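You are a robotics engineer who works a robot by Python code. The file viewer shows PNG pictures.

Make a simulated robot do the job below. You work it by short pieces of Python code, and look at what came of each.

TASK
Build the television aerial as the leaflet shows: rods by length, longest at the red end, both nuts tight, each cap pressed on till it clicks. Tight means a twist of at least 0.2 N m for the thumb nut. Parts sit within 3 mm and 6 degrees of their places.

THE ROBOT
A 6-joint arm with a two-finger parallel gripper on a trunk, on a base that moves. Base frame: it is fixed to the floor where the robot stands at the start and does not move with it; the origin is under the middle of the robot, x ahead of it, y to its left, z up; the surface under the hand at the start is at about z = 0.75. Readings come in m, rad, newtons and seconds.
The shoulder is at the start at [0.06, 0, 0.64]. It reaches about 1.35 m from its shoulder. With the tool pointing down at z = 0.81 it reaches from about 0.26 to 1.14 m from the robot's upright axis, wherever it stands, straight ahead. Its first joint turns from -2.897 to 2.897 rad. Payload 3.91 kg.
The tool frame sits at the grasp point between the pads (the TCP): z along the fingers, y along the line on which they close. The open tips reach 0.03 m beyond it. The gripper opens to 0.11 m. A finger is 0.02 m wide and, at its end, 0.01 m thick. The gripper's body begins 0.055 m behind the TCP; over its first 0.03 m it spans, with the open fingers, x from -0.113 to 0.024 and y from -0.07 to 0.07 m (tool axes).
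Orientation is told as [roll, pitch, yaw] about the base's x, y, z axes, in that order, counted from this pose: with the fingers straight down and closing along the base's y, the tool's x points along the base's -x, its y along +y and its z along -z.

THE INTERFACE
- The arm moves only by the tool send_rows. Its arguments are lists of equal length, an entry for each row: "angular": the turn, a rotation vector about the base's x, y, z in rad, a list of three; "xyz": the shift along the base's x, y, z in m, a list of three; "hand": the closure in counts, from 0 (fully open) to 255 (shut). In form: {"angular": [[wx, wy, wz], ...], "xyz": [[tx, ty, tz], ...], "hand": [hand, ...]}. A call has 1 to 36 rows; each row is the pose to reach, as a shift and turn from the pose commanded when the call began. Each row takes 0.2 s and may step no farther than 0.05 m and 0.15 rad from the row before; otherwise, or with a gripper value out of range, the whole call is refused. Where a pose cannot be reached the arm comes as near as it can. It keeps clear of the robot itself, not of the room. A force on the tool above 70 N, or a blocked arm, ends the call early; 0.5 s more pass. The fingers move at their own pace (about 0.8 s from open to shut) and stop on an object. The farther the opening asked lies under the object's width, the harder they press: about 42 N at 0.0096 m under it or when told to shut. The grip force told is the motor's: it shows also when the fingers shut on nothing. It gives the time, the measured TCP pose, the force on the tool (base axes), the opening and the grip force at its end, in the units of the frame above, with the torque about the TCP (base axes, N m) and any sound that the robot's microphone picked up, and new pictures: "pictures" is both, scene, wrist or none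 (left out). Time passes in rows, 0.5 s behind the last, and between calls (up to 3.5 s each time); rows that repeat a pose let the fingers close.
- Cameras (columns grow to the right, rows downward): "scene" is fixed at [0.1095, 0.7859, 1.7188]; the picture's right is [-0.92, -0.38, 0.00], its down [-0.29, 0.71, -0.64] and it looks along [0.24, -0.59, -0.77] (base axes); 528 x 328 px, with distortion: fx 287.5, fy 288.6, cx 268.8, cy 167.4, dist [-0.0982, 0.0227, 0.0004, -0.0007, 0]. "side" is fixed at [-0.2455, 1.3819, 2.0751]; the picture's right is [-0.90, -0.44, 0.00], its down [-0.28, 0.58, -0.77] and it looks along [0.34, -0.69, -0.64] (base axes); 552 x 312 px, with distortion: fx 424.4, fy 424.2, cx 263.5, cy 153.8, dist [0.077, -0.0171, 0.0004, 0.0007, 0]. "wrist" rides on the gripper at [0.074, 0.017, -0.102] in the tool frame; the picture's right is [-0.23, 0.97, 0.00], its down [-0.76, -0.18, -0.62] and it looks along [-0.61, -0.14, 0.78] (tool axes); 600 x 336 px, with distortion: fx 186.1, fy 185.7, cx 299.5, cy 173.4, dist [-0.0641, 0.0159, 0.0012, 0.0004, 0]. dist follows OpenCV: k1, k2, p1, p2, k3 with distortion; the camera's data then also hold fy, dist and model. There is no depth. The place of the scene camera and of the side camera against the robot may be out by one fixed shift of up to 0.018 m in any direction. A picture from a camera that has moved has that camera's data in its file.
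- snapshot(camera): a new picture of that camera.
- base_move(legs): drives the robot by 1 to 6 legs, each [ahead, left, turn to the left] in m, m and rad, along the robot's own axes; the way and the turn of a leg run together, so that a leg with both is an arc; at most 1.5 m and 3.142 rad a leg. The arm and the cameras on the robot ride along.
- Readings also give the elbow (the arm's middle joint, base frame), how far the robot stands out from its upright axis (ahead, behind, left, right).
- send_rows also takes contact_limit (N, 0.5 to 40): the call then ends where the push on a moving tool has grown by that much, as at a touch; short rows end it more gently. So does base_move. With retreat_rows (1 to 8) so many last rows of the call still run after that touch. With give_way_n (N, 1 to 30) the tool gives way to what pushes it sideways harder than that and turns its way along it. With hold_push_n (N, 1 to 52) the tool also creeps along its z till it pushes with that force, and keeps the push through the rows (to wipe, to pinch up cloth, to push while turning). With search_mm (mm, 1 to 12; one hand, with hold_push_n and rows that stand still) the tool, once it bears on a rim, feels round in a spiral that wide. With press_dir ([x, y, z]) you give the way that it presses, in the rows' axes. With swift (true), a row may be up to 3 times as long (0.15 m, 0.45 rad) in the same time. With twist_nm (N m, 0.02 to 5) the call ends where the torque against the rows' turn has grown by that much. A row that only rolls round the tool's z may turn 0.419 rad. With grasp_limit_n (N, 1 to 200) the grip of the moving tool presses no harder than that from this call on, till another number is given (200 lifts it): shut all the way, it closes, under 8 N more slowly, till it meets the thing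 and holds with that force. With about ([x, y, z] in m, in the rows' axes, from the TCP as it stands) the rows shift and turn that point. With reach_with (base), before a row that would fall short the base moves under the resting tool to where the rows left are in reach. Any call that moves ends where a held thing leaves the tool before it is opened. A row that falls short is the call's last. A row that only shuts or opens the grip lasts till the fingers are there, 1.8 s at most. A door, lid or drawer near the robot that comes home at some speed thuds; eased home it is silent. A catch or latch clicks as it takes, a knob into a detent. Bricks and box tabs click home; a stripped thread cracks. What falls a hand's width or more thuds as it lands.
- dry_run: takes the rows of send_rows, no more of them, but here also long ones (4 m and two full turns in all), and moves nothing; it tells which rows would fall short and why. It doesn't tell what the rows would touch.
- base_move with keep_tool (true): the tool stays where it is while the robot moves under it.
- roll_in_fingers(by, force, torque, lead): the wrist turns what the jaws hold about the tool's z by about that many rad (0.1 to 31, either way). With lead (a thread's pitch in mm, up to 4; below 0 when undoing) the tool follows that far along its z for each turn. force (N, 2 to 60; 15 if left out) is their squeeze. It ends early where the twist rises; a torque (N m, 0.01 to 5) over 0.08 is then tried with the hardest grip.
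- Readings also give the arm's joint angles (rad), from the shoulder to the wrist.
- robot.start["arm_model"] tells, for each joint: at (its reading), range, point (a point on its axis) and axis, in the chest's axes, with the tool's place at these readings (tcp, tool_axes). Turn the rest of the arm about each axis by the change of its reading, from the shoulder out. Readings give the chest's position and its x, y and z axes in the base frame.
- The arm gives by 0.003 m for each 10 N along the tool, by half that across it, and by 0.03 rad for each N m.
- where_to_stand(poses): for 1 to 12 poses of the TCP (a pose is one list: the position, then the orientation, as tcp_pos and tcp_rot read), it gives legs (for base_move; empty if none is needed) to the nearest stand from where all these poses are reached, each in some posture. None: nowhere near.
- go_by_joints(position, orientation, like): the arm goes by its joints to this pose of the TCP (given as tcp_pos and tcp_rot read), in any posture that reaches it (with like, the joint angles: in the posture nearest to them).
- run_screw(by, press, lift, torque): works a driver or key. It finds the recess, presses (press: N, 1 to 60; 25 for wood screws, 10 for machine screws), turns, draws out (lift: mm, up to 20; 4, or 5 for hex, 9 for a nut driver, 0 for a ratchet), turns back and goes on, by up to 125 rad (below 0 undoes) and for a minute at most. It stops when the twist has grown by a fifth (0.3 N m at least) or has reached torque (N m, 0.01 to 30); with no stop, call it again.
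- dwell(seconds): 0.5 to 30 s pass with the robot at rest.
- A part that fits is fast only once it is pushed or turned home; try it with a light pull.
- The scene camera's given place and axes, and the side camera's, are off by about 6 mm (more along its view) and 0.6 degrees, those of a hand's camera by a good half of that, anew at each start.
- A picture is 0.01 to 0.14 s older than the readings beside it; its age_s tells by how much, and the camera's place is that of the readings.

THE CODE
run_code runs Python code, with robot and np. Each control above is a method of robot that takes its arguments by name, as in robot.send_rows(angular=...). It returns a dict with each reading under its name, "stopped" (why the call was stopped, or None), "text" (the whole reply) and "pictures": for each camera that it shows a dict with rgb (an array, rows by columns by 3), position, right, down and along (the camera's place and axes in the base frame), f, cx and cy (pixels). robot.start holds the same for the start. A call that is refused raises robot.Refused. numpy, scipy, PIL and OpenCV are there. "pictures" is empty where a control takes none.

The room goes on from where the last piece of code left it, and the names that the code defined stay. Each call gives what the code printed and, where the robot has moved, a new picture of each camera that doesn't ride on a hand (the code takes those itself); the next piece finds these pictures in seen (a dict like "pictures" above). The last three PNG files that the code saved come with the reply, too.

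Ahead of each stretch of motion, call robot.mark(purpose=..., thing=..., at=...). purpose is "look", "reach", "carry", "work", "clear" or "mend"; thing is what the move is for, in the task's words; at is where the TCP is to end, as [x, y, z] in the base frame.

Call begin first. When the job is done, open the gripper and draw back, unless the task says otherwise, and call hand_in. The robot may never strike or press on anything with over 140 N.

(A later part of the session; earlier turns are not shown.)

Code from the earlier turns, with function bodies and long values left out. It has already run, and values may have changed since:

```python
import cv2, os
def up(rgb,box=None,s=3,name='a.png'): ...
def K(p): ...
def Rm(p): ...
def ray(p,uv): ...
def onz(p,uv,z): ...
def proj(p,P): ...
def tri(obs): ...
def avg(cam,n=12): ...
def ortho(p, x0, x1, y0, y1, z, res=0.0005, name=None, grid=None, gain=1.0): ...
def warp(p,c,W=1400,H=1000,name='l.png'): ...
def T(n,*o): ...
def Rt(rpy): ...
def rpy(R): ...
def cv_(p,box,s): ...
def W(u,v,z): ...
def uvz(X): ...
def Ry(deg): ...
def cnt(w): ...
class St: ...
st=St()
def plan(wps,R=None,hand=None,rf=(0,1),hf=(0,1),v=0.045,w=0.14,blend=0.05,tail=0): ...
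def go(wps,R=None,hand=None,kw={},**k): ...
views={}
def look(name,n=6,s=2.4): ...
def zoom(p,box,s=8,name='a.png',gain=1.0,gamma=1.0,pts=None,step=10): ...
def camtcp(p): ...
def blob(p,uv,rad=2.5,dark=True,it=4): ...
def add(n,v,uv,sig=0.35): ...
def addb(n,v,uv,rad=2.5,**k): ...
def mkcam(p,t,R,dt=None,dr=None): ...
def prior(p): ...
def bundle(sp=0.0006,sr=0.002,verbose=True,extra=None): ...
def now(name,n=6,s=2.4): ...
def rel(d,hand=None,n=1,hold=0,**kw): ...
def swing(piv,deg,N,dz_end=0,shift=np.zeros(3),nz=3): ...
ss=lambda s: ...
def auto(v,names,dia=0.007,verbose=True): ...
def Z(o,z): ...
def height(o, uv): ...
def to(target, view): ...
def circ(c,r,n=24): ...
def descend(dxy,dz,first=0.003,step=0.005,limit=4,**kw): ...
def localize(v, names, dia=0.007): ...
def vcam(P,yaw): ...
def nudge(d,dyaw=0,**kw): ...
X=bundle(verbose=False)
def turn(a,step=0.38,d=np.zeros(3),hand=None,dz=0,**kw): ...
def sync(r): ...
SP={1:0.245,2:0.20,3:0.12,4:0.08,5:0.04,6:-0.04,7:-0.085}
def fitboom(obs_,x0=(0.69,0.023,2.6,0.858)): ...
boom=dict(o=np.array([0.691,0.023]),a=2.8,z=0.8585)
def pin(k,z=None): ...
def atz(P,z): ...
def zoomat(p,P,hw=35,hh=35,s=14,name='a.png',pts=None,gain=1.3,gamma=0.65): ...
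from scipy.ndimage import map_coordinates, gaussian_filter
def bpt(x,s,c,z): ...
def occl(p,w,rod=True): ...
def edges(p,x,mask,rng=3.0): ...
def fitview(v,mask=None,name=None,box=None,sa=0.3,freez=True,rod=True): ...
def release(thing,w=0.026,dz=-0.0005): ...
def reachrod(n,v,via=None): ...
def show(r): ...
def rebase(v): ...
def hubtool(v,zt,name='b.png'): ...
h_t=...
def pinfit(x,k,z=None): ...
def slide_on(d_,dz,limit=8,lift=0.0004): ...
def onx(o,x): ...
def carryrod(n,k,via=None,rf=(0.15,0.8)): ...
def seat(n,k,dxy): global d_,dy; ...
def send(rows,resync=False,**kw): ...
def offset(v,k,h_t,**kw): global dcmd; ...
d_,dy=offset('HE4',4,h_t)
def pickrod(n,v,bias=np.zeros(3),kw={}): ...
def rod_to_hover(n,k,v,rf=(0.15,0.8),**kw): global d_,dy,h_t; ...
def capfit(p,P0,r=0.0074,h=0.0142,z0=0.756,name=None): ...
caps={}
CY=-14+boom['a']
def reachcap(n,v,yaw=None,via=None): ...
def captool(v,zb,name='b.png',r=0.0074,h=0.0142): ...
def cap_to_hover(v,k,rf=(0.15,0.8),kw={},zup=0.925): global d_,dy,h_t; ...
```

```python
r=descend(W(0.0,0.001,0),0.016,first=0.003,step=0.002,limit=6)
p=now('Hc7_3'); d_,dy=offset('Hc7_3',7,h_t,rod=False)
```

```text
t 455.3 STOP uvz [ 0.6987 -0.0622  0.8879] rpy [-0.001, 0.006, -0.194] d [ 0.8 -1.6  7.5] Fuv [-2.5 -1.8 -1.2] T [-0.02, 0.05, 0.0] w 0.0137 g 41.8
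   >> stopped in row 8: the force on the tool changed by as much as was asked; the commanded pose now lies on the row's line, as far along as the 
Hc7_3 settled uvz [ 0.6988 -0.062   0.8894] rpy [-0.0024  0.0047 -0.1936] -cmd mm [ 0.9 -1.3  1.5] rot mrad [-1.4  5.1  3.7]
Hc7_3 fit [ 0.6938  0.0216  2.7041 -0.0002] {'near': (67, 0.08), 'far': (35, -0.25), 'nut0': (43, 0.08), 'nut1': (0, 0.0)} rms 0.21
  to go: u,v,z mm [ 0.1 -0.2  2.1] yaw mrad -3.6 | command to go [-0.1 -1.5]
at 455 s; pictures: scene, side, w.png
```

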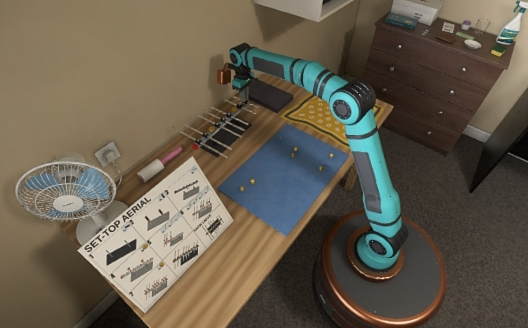

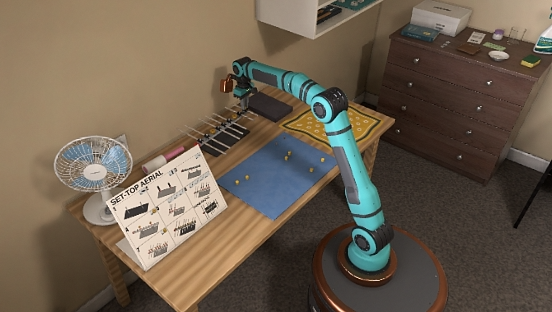

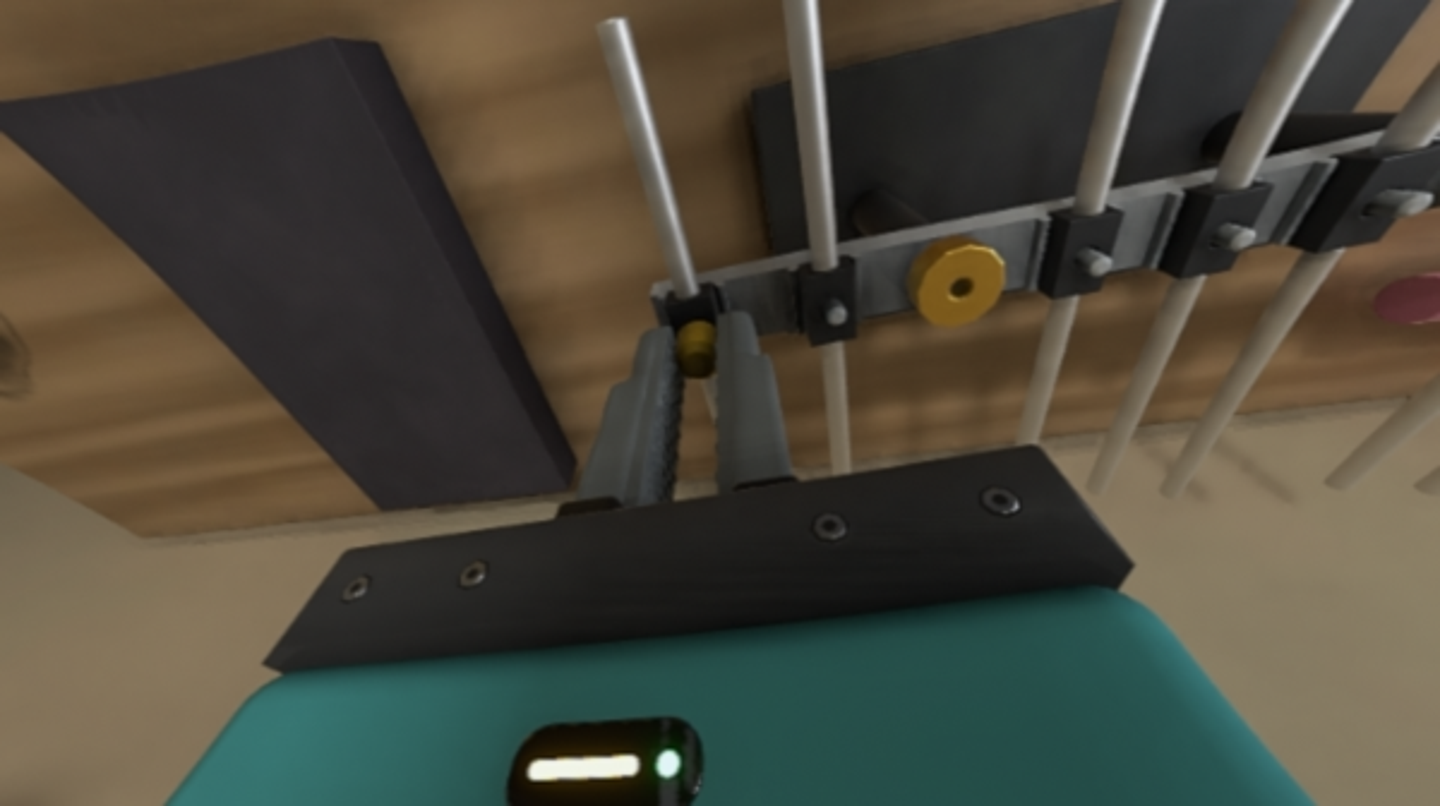

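```python
robot.mark(purpose='work',thing='cap on pin 7: press till it clicks',at=pin(7,0.884).tolist())
r=rel(W(-0.0004,-0.0006,0),None,1,6,hold_push_n=22,resync=True); print(r['text'])
p=now('Hc7_4'); d_,dy=offset('Hc7_4',7,h_t,rod=False); captool('Hc7_4',h_t[2]);
```

```text
t 457.0  uvz [ 0.6974 -0.0627  0.8847] rpy [-0.001, 0.004, -0.194] d [-0.1 -1.4 -3.2] Fuv [-4.2 -1.5 22.2] T [0.0, 0.17, 0.03] w 0.0137 g 42.0
   >> mean force: [-3.23, -1.45, 17.07]
   >> heard: snap
time_s: 457.0
tcp_pos: [0.6615, -0.2295, 0.8847]
tcp_rot: [-0.001, 0.004, -0.194]
contact_force: [-4.4, -0.4, 22.2]
mean force: [-3.23, -1.45, 17.07]
torque: [0.0, 0.17, 0.03]
gripper_width: 0.0137
grip_force: 42.0
joint angles: [0.391, 0.473, 0.0, 1.281, -0.002, 1.388, -0.201]
elbow: [0.154, -0.0202, 1.1465]
joints allow a turn about the tool's z of: [3.142, -2.793]
robot x, y, heading: [-0.1921, 0.0978, -0.001]
stands out: [0.983, 0.305, 0.305, 0.387]
chest position: [-0.1314, 0.0993, 0.6403]
chest axes: [[1.0, -0.0013, -0.0029], [0.0014, 1.0, 0.0011], [0.0029, -0.0011, 1.0]]
heard: snap
Hc7_4 settled uvz [ 0.6977 -0.0618  0.8833] rpy [-0.0028  0.0021 -0.1918] -cmd mm [ 0.2 -0.6 -1.4] rot mrad [-2.3  2.6  5.4]
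Hc7_4 fit [ 0.6929  0.0224  2.7044 -0.0014] {'near': (64, 0.11), 'far': (28, 0.04), 'nut0': (39, 0.17), 'nut1': (0, 0.0)} rms 0.25
  to go: u,v,z mm [0.2 0.4 7.1] yaw mrad -5.3 | command to go [ 0.2 -0.9]
cap in hand x mm 2.7 1.6 zb 0.0322
at 457 s; pictures: scene, side, w.png, b.png
```

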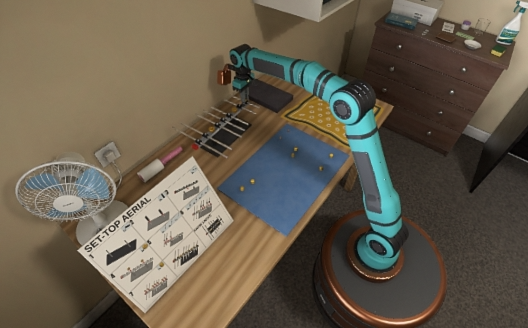

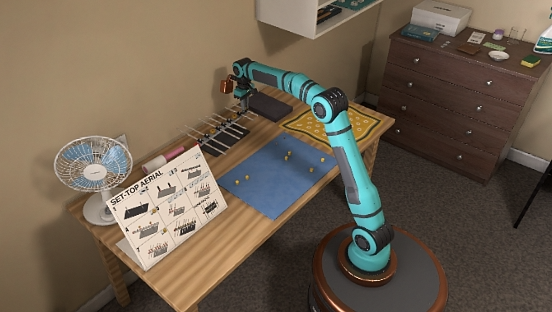

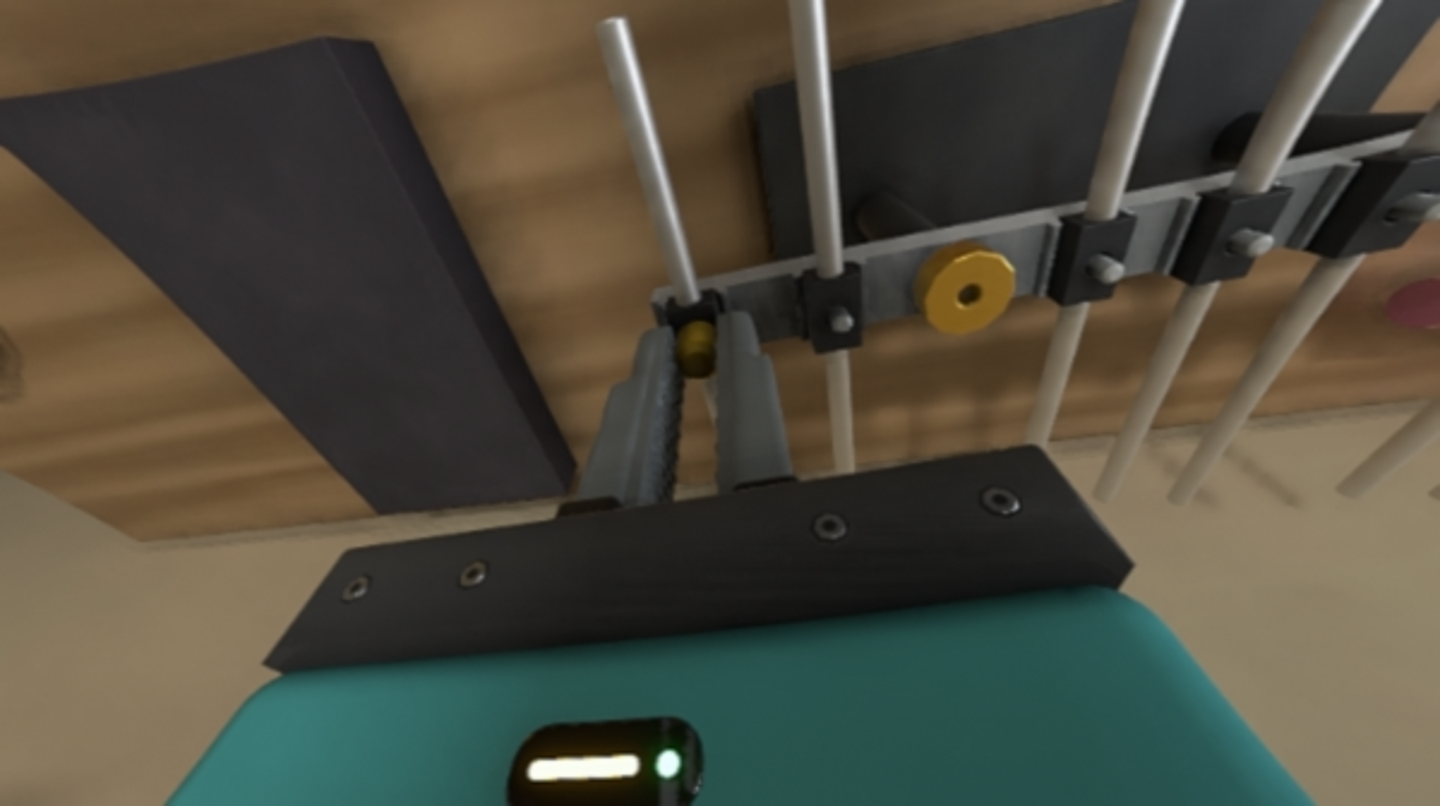

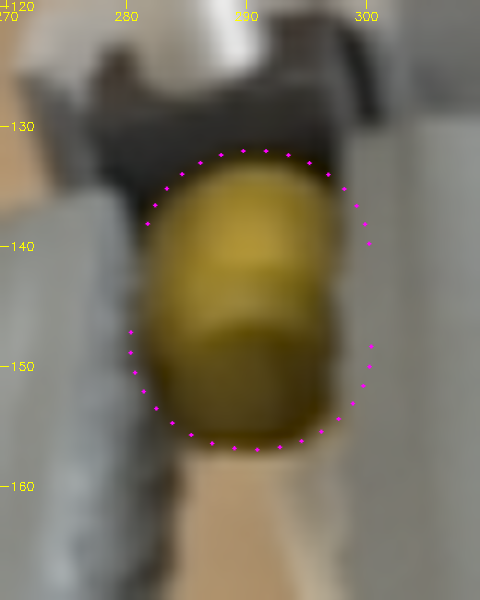

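```python
r=rel([0,0,0],None,1,5,hold_push_n=4,press_dir=[0,0,1],resync=True)
```

```text
t 458.5  uvz [ 0.7004 -0.0604  0.8929] rpy [0.001, 0.004, -0.194] d [2.9 0.8 8.2] Fuv [ 0.2 -0.1  0.6] T [0.0, 0.03, 0.01] w 0.0137 g 42.1
   >> mean force: [-3.58, -0.57, 5.16]
   >> heard: pop
at 459 s; pictures: scene, side
```

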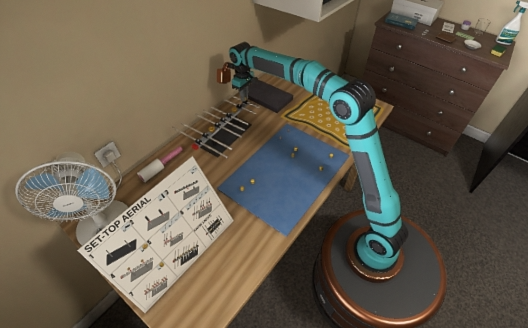

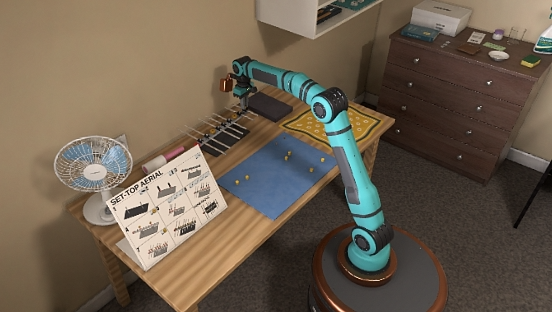

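```python
p=now('Hc7_5'); d_,dy=offset('Hc7_5',7,h_t,rod=False); captool('Hc7_5',h_t[2]);
```

```text
Hc7_5 settled uvz [ 0.6988 -0.0603  0.8924] rpy [ 0.002   0.0034 -0.1931] -cmd mm [ 1.3  1.  -0.5] rot mrad [2.6 2.9 4.1]
Hc7_5 fit [ 0.6933  0.0224  2.766  -0.0002] {'near': (66, 0.0), 'far': (34, -0.47), 'nut0': (45, 0.17), 'nut1': (0, 0.0)} rms 0.2
  to go: u,v,z mm [-0.4 -1.3 -0.9] yaw mrad -3.0 | command to go [ 0.2 -1.1]
cap in hand x mm 2.7 1.6 zb 0.0322
at 459 s; pictures: w.png, b.png
```

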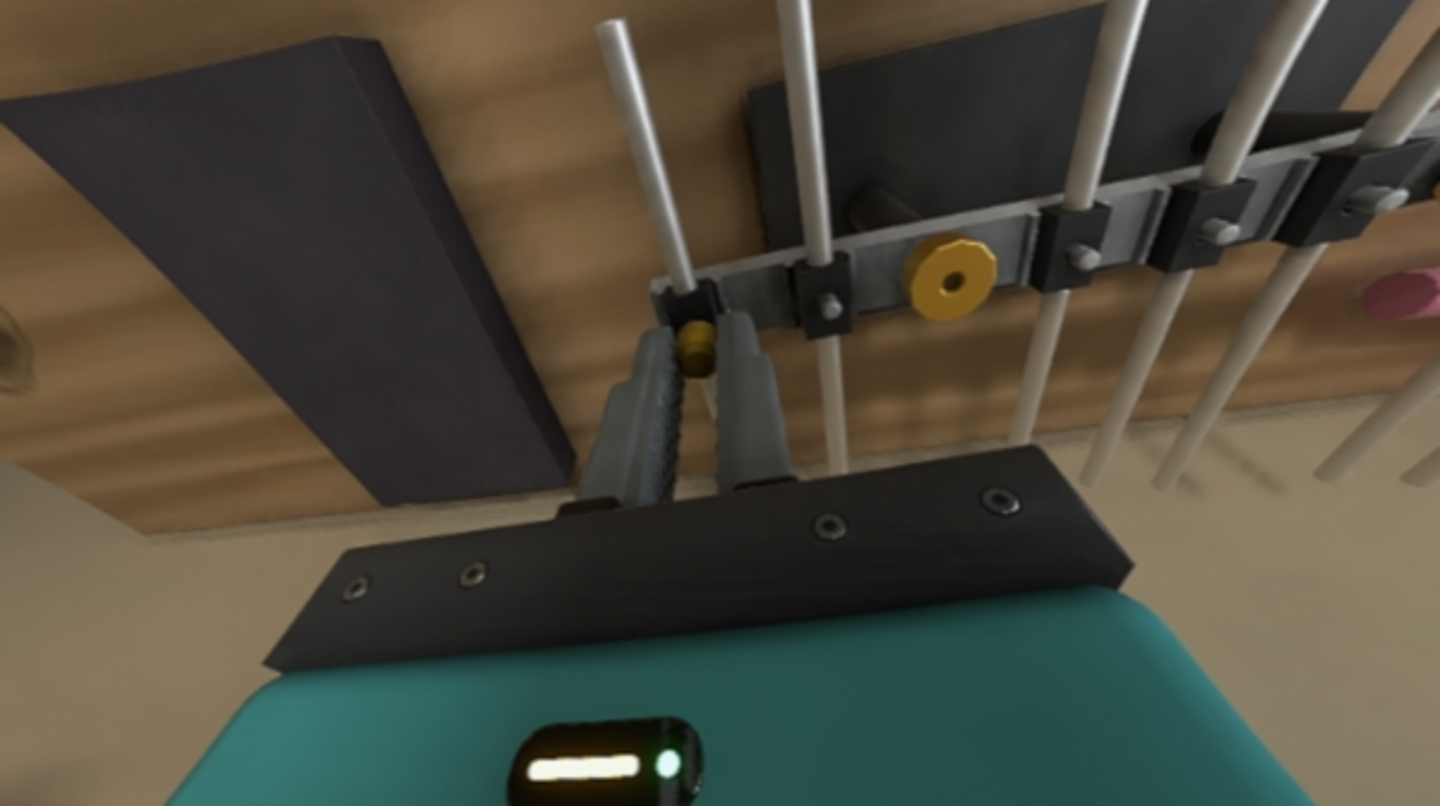

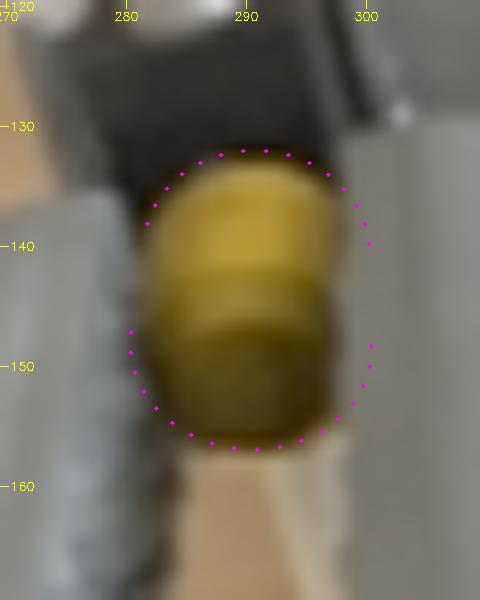

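```python
robot.mark(purpose='work',thing='cap on pin 7: press it home again',at=pin(7,0.884).tolist())
r=slide_on(W(-0.0008,-0.0013,0),0.012,limit=6,lift=0.0008)
p=now('Hc7_6'); d_,dy=offset('Hc7_6',7,h_t,rod=False)
if d_[2]>0.0012:
    r=rel([0,0,0],None,1,6,hold_push_n=22,resync=True)
    p=now('Hc7_7'); d_,dy=offset('Hc7_7',7,h_t,rod=False)
```

```text
t 460.6 STOP uvz [ 0.6981 -0.0618  0.8856] rpy [0.001, 0.004, -0.194] d [1.4 0.8 4.7] Fuv [0.4 1.2 2.1] T [0.01, -0.05, -0.01] w 0.0137 g 41.3
   >> stopped in row 6: the force on the tool changed by as much as was asked; the commanded pose now lies on the row's line, as far along as the 
Hc7_6 settled uvz [ 0.6982 -0.0621  0.8844] rpy [ 0.0029  0.0022 -0.1939] -cmd mm [ 1.5  0.5 -1.2] rot mrad [3.3 1.6 3.3]
Hc7_6 fit [ 0.6938  0.0229  2.6676 -0.0015] {'near': (67, 0.1), 'far': (29, -0.09), 'nut0': (41, 0.2), 'nut1': (0, 0.0)} rms 0.22
  to go: u,v,z mm [0.5 1.  5.7] yaw mrad -3.8 | command to go [1.  0.2]
t 462.4  uvz [ 0.6972 -0.0625  0.884 ] rpy [0.001, -0.001, -0.192] d [ 0.5  0.1 -1.6] Fuv [ 1.4  2.3 21.6] T [0.08, 0.0, -0.01] w 0.0137 g 42.0
   >> mean force: [2.88, 1.49, 16.47]
   >> heard: snap
Hc7_7 settled uvz [ 0.6979 -0.0617  0.8841] rpy [ 0.0013 -0.0029 -0.1947] -cmd mm [1.2 0.9 0.1] rot mrad [ 0.7 -3.1  2.5]
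Hc7_7 fit [ 0.6937  0.023   2.6159 -0.0013] {'near': (66, 0.11), 'far': (30, -0.06), 'nut0': (43, 0.08), 'nut1': (0, 0.0)} rms 0.22
  to go: u,v,z mm [0.5 0.7 6.3] yaw mrad -3.9 | command to go [0.8 0.2]
at 462 s; pictures: scene, side, w.png
```

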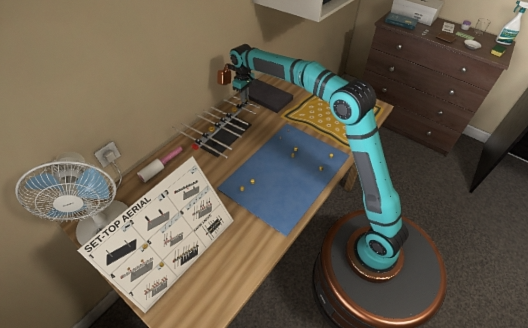

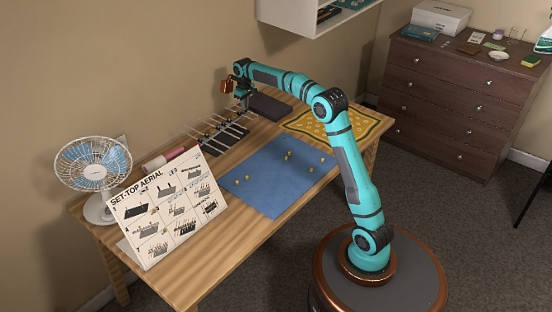

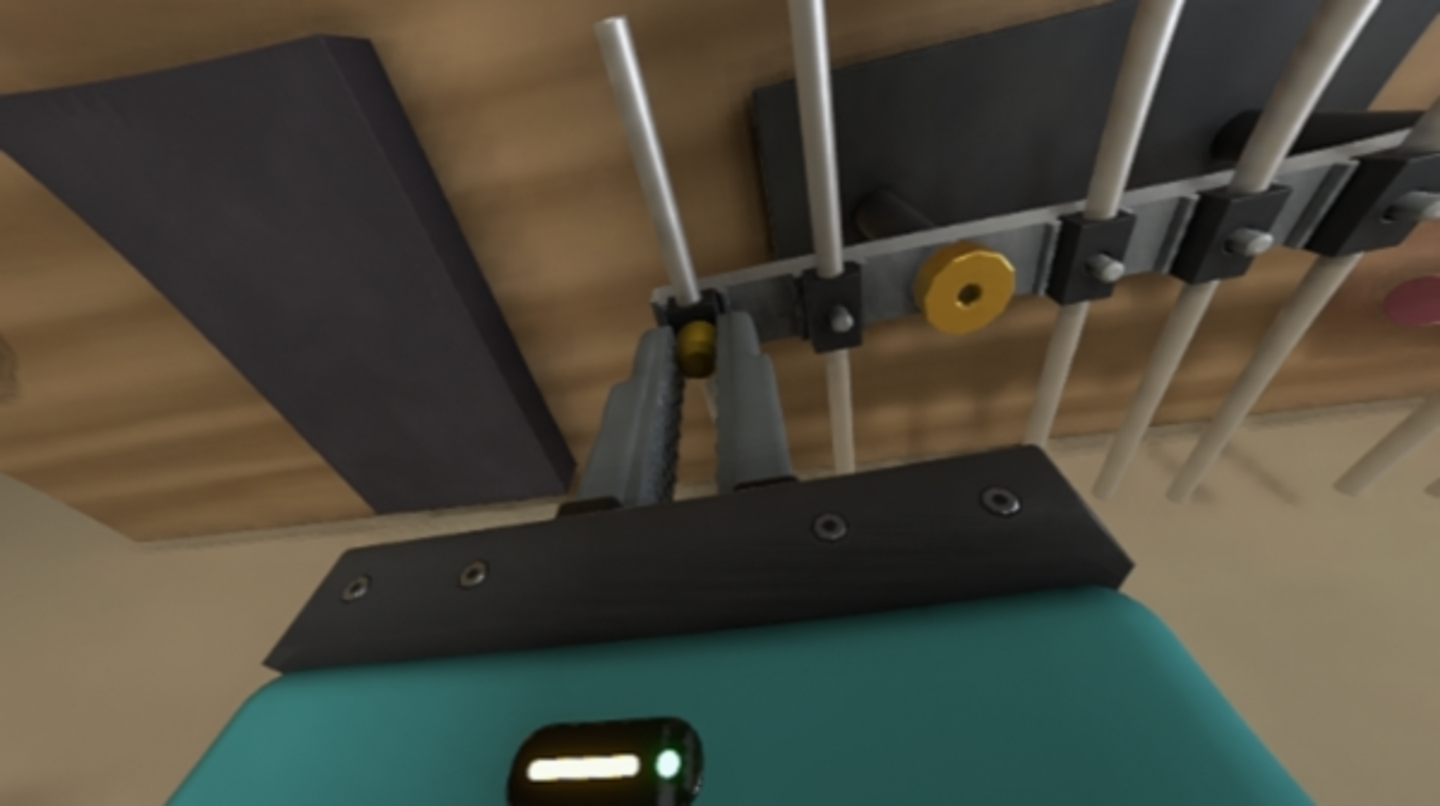

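```python
robot.mark(purpose='work',thing='light pull on the cap on pin 7',at=st.P.tolist())
r=rel([0,0,0.0055],None,2,3)
print(r['text'])
```

```text
t 463.4  uvz [ 0.6973 -0.0626  0.884 ] rpy [0.006, 0.001, -0.193] d [ 0.5 -0.  -5.5] Fuv [ 2.4  4.9 10.6] T [0.12, -0.04, 0.04] w 0.0137 g 42.3
   >> mean force: [2.4, 3.84, 11.59]
time_s: 463.4
tcp_pos: [0.6614, -0.2294, 0.884]
tcp_rot: [0.006, 0.001, -0.193]
contact_force: [3.5, 4.2, 10.6]
mean force: [2.4, 3.84, 11.59]
torque: [0.12, -0.04, 0.04]
gripper_width: 0.0137
grip_force: 42.3
joint angles: [0.393, 0.469, 0.0, 1.285, 0.005, 1.384, -0.204]
elbow: [0.1555, -0.0181, 1.1495]
joints allow a turn about the tool's z of: [3.142, -2.793]
robot x, y, heading: [-0.1921, 0.0978, -0.001]
stands out: [0.982, 0.305, 0.305, 0.389]
chest position: [-0.1299, 0.099, 0.6388]
chest axes: [[1.0, -0.0011, -0.0042], [0.0011, 1.0, 0.001], [0.0042, -0.001, 1.0]]
at 463 s; pictures: scene, side
```

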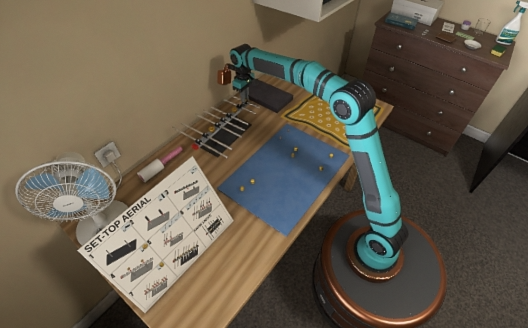

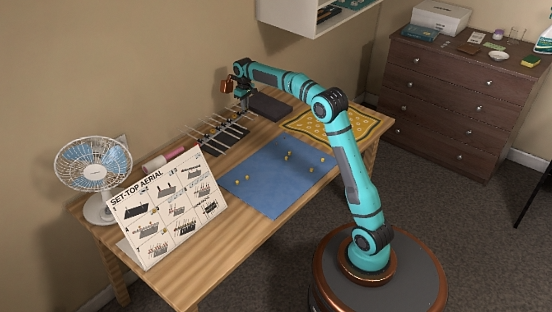

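```python
r=rel([0,0,0.0066],None,2,3)
print(r['text'])
```

```text
t 464.5  uvz [ 0.6973 -0.0626  0.884 ] rpy [0.008, 0.002, -0.193] d [  0.6  -0.  -12.1] Fuv [ 1.5  5.4 -3.7] T [0.11, -0.07, 0.0] w 0.0137 g 42.1
   >> mean force: [2.36, 5.4, -2.89]
time_s: 464.5
tcp_pos: [0.6615, -0.2294, 0.884]
tcp_rot: [0.008, 0.002, -0.193]
contact_force: [2.8, 4.9, -3.7]
mean force: [2.36, 5.4, -2.89]
torque: [0.11, -0.07, 0.0]
gripper_width: 0.0137
grip_force: 42.1
joint angles: [0.393, 0.468, 0.0, 1.285, 0.007, 1.388, -0.204]
elbow: [0.1519, -0.0187, 1.1476]
joints allow a turn about the tool's z of: [3.142, -2.793]
robot x, y, heading: [-0.1921, 0.0978, -0.001]
stands out: [0.982, 0.304, 0.305, 0.389]
chest position: [-0.1289, 0.0984, 0.6401]
chest axes: [[1.0, -0.0012, -0.0054], [0.0012, 1.0, 0.0013], [0.0054, -0.0014, 1.0]]
at 465 s; pictures: scene, side
```

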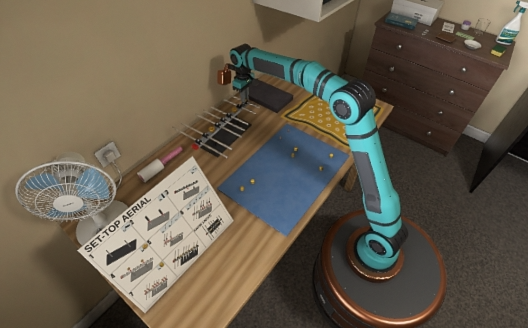

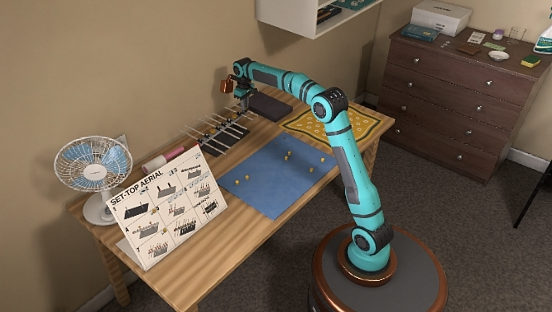

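```python
st.P[2]=0.8854
release('cap on pin 7',dz=-0.001)
p=reachcap('cap2','Pc6')
```

```text
t 465.3  uvz [ 0.6991 -0.0629  0.8853] rpy [0.0, -0.002, -0.19] d [ 2.4 -0.4  0.9] Fuv [-0.8  0.3  0.4] T [0.01, 0.01, -0.01] w 0.0258 g 0.0
t 468.2  uvz [ 0.3662 -0.0155  0.8234] rpy [0.0, -0.002, -0.19] d [ 1.6 -0.3  0.4] Fuv [ 0.2  0.8 -0.4] T [0.06, -0.03, 0.03] w 0.0258 g 0.0
Pc6 settled uvz [ 0.3649 -0.0162  0.8239] rpy [ 0.0004 -0.0021 -0.1951] -cmd mm [ 0.3 -1.   0.9] rot mrad [-0.1 -2.2  2.1]
cap [ 0.3648 -0.0168] area ratio 1.0
at 468 s; pictures: scene, side, w.png, b.png
```

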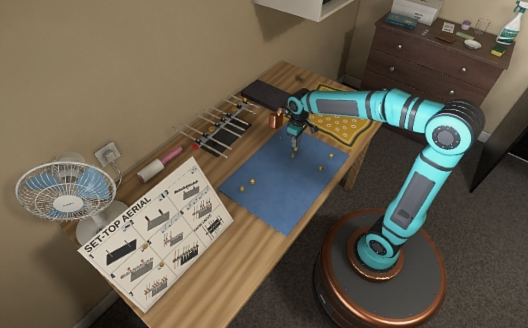

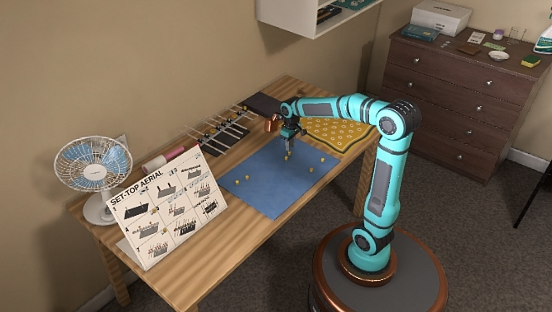

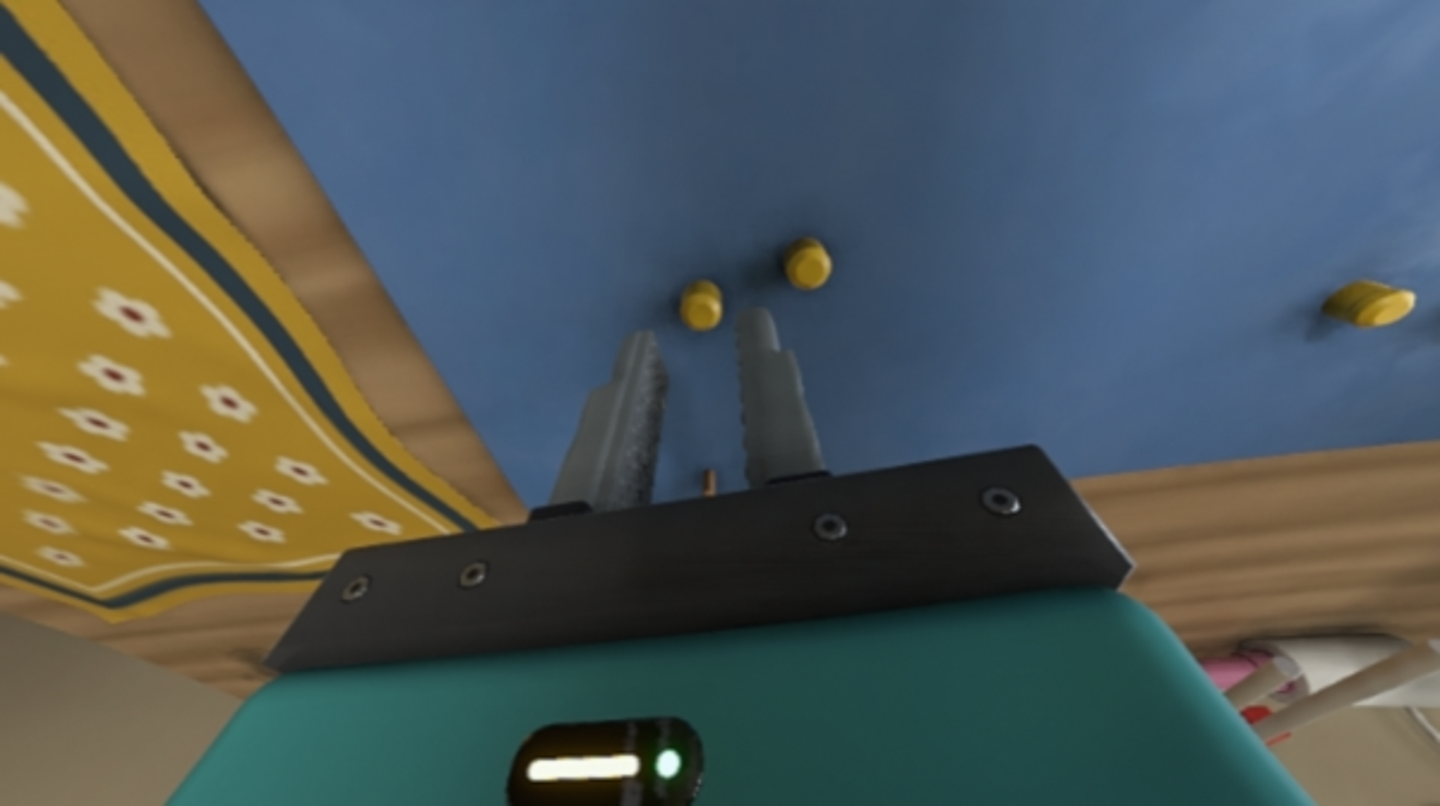

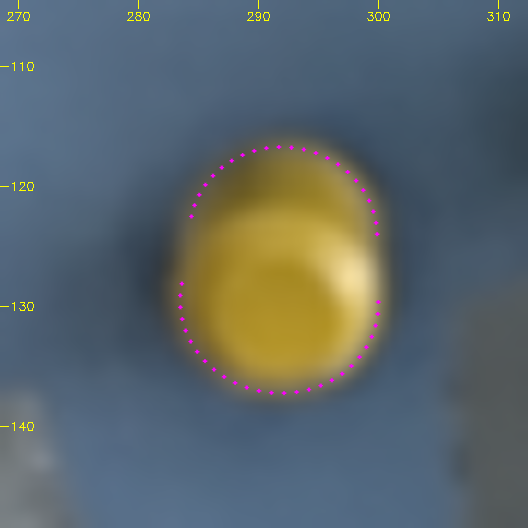

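```python
cap_to_hover('Pc6',6)
```

```text
t 469.4  uvz [ 0.3648 -0.0141  0.7904] rpy [0.0, -0.002, -0.19] d [0.3 1.5 1.8] Fuv [-0.3  0.3 -0.8] T [0.0, 0.01, 0.02] w 0.0258 g 0.0
t 470.1  uvz [ 0.3644 -0.015   0.7891] rpy [0.0, 0.0, -0.19] d [-0.2  0.6  0.5] Fuv [-0.7 -0.4  0.2] T [-0.06, -0.03, -0.01] w 0.0138 g 42.0
   >> mean force: [-0.13, 0.41, 0.84]
Gc6 settled uvz [ 0.3649 -0.0154  0.7914] rpy [-0.0017 -0.0022 -0.1926] -cmd mm [0.3 0.2 2.9] rot mrad [-2.1 -1.8  4.6]
cap in hand x mm -2.0 -0.7 zb 0.0343
t 473.3  uvz [ 0.6941 -0.0198  0.9031] rpy [0.0, 0.0, -0.19] d [ 0.9 -1.6  0.1] Fuv [0.3 0.2 0. ] T [0.02, 0.05, 0.02] w 0.0138 g 42.5
Hc6 settled uvz [ 0.6946 -0.0191  0.9037] rpy [-0.0001 -0.0012 -0.1925] -cmd mm [ 1.3 -0.9  0.7] rot mrad [-0.3 -1.1  4.7]
cap in hand x mm -2.0 -0.7 zb 0.0343
Hc6 fit [ 0.6942  0.0219  2.8781 -0.    ] {'near': (87, -0.05), 'far': (33, -1.05), 'nut0': (46, -0.11), 'nut1': (44, -0.08)} rms 0.31
  to go: u,v,z mm [ -0.1   2.  -10. ] yaw mrad -1.6 | command to go [-0.4  0.8]
t 474.0  uvz [ 0.694  -0.0176  0.8985] rpy [0.0, 0.0, -0.19] d [ 1.  -0.8  2. ] Fuv [-0.3 -0.2  0.1] T [-0.01, 0.01, 0.0] w 0.0138 g 41.8
Hc6_2 settled uvz [ 0.6935 -0.0169  0.8979] rpy [-0.0023 -0.0015 -0.1937] -cmd mm [ 0.5 -0.1  1.4] rot mrad [-2.5 -1.   3.5]
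Hc6_2 fit [ 0.6937  0.0222  2.7806 -0.0004] {'near': (85, 0.12), 'far': (33, -0.35), 'nut0': (45, -0.08), 'nut1': (44, -0.1)} rms 0.26
  to go: u,v,z mm [ 0.3  0.2 -4.6] yaw mrad -2.1 | command to go [-0.2 -0.5]
at 474 s; pictures: scene, side, b.png, w.png, a.png
```

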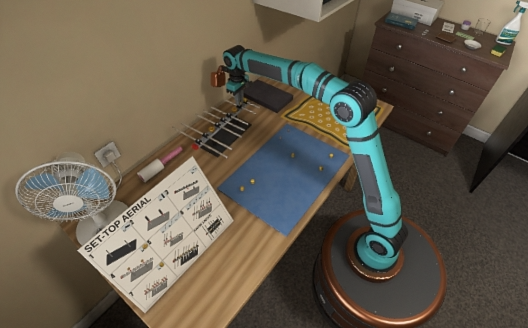

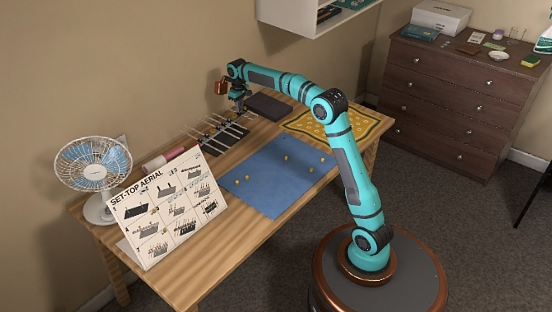

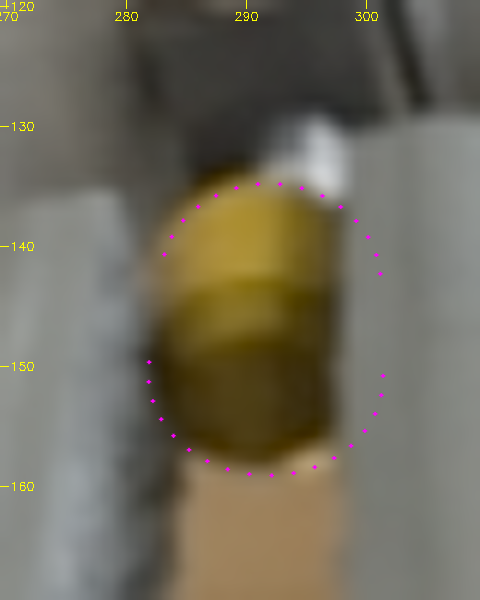

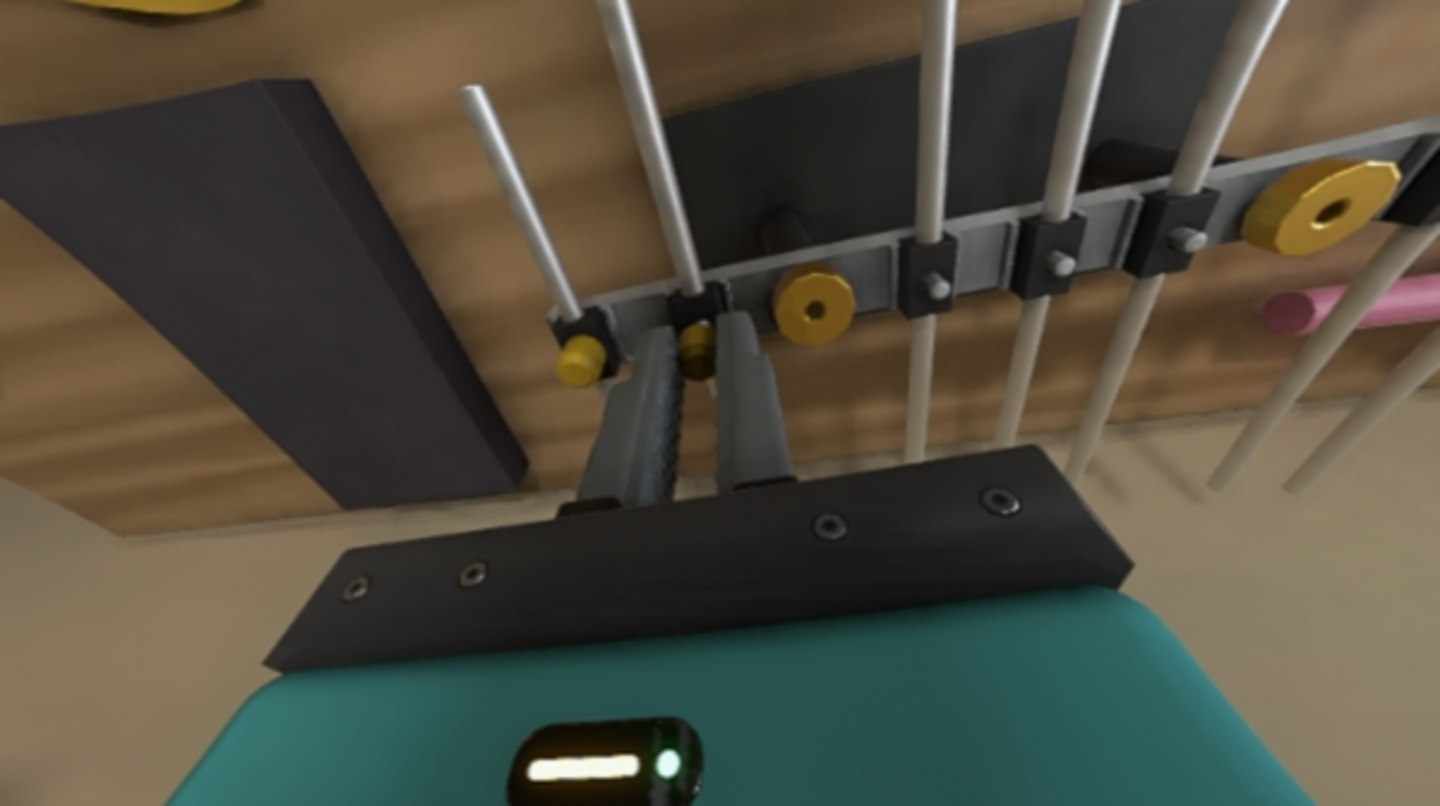

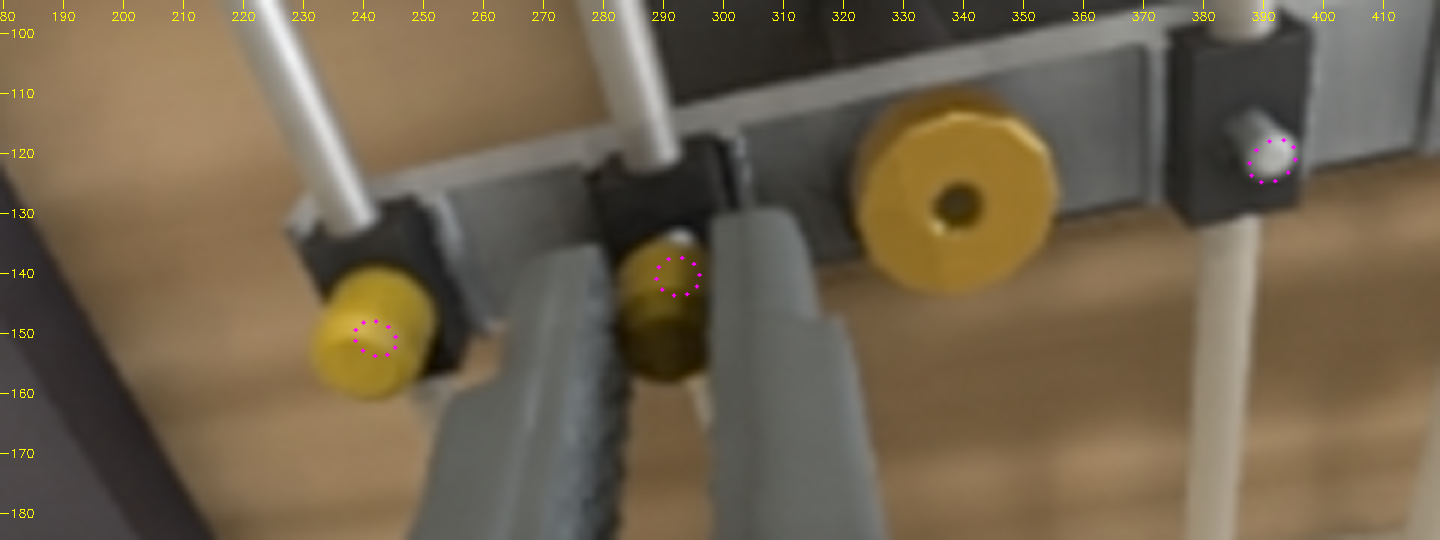

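```python
descend(W(0.0002,0.0001,0),0.016,first=0.003,step=0.002,limit=6)
p=now('Dc6'); d_,dy=offset('Dc6',6,h_t,rod=False)
zoom(p,(220,95,380,185),8,'a.png',1.2,0.8)
```

```text
t 476.4 STOP uvz [ 0.6933 -0.0175  0.8847] rpy [-0.001, 0.003, -0.194] d [ 0.1 -0.7  4.2] Fuv [-3.1  0.1 -0.2] T [-0.02, 0.07, 0.02] w 0.0138 g 42.1
   >> heard: snap
   >> stopped in row 9: the force on the tool changed by as much as was asked; the commanded pose now lies on the row's line, as far along as the 
Dc6 settled uvz [ 0.6947 -0.0169  0.8855] rpy [-0.001   0.0018 -0.1921] -cmd mm [ 1.5 -0.2  0.8] rot mrad [-0.7  2.   5.1]
Dc6 fit [ 0.6938  0.0221  2.8503 -0.0004] {'near': (79, 0.24), 'far': (28, -0.05), 'nut0': (46, 0.27), 'nut1': (34, -0.24)} rms 0.34
  to go: u,v,z mm [-0.6  0.   7.8] yaw mrad -2.5 | command to go [-0.3 -0.7]
at 476 s; pictures: scene, side, w.png, a.png
```

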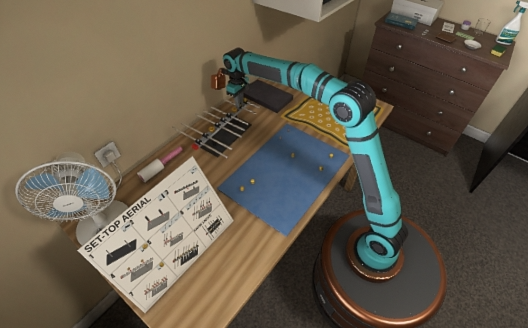

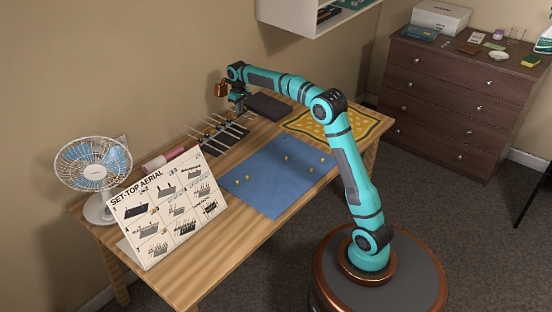

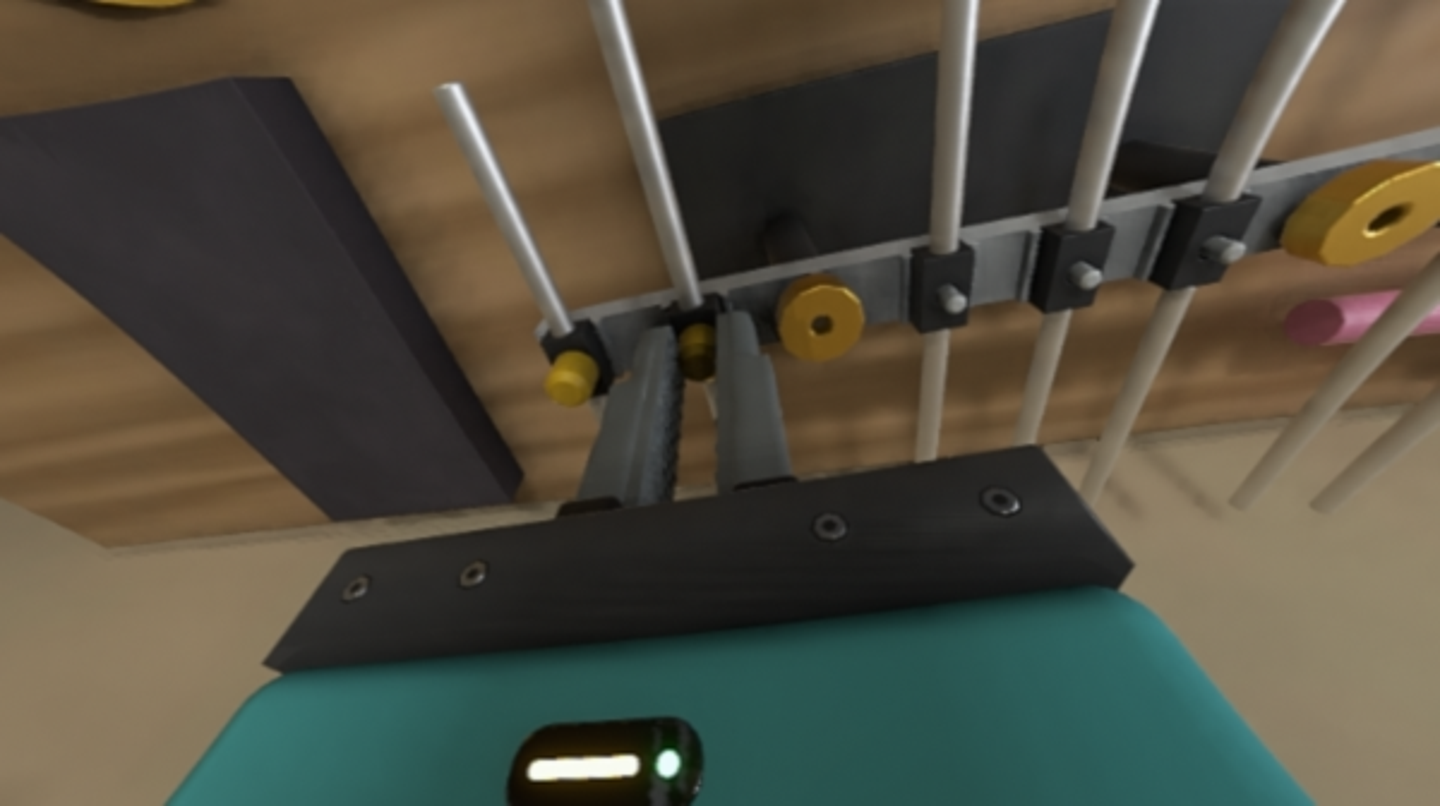

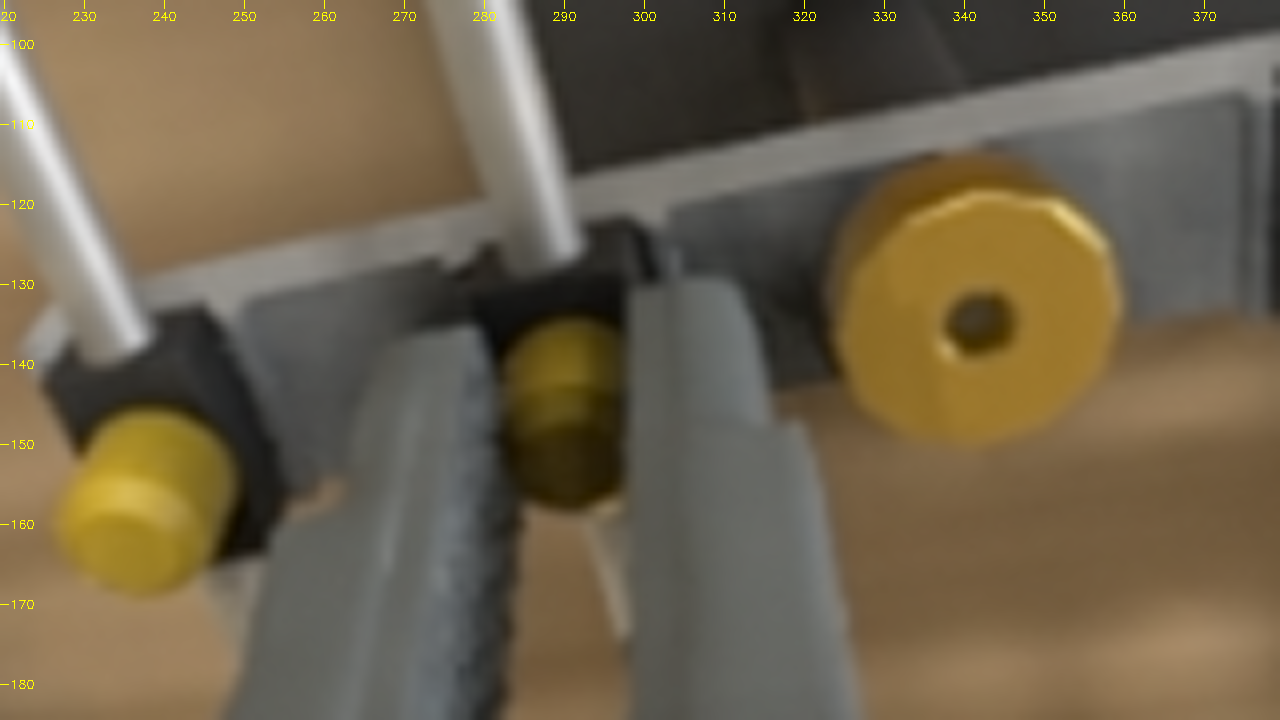

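```python
def pullcheck(k,dz=0.0016):
    robot.mark(purpose='work',thing='light pull on the cap on pin %d'%k,at=st.P.tolist())
    z0=st.r['tcp_pos'][2]; r=rel([0,0,dz],None,1,3)
    print('rise mm',round((r['tcp_pos'][2]-z0)*1e3,1),'mean force',r.get('mean force'),'heard',r.get('heard')); return r
r=pullcheck(6)
```

```text
t 477.3  uvz [ 0.6933 -0.0175  0.8847] rpy [-0.001, 0.003, -0.194] d [ 0.1 -0.7 -1.6] Fuv [-2.3  0.  -3.8] T [-0.02, 0.03, 0.02] w 0.0138 g 42.1
   >> mean force: [-2.94, 0.4, -4.06]
rise mm 0.0 mean force [-2.94, 0.4, -4.06] heard None
at 477 s; pictures: scene, side
```

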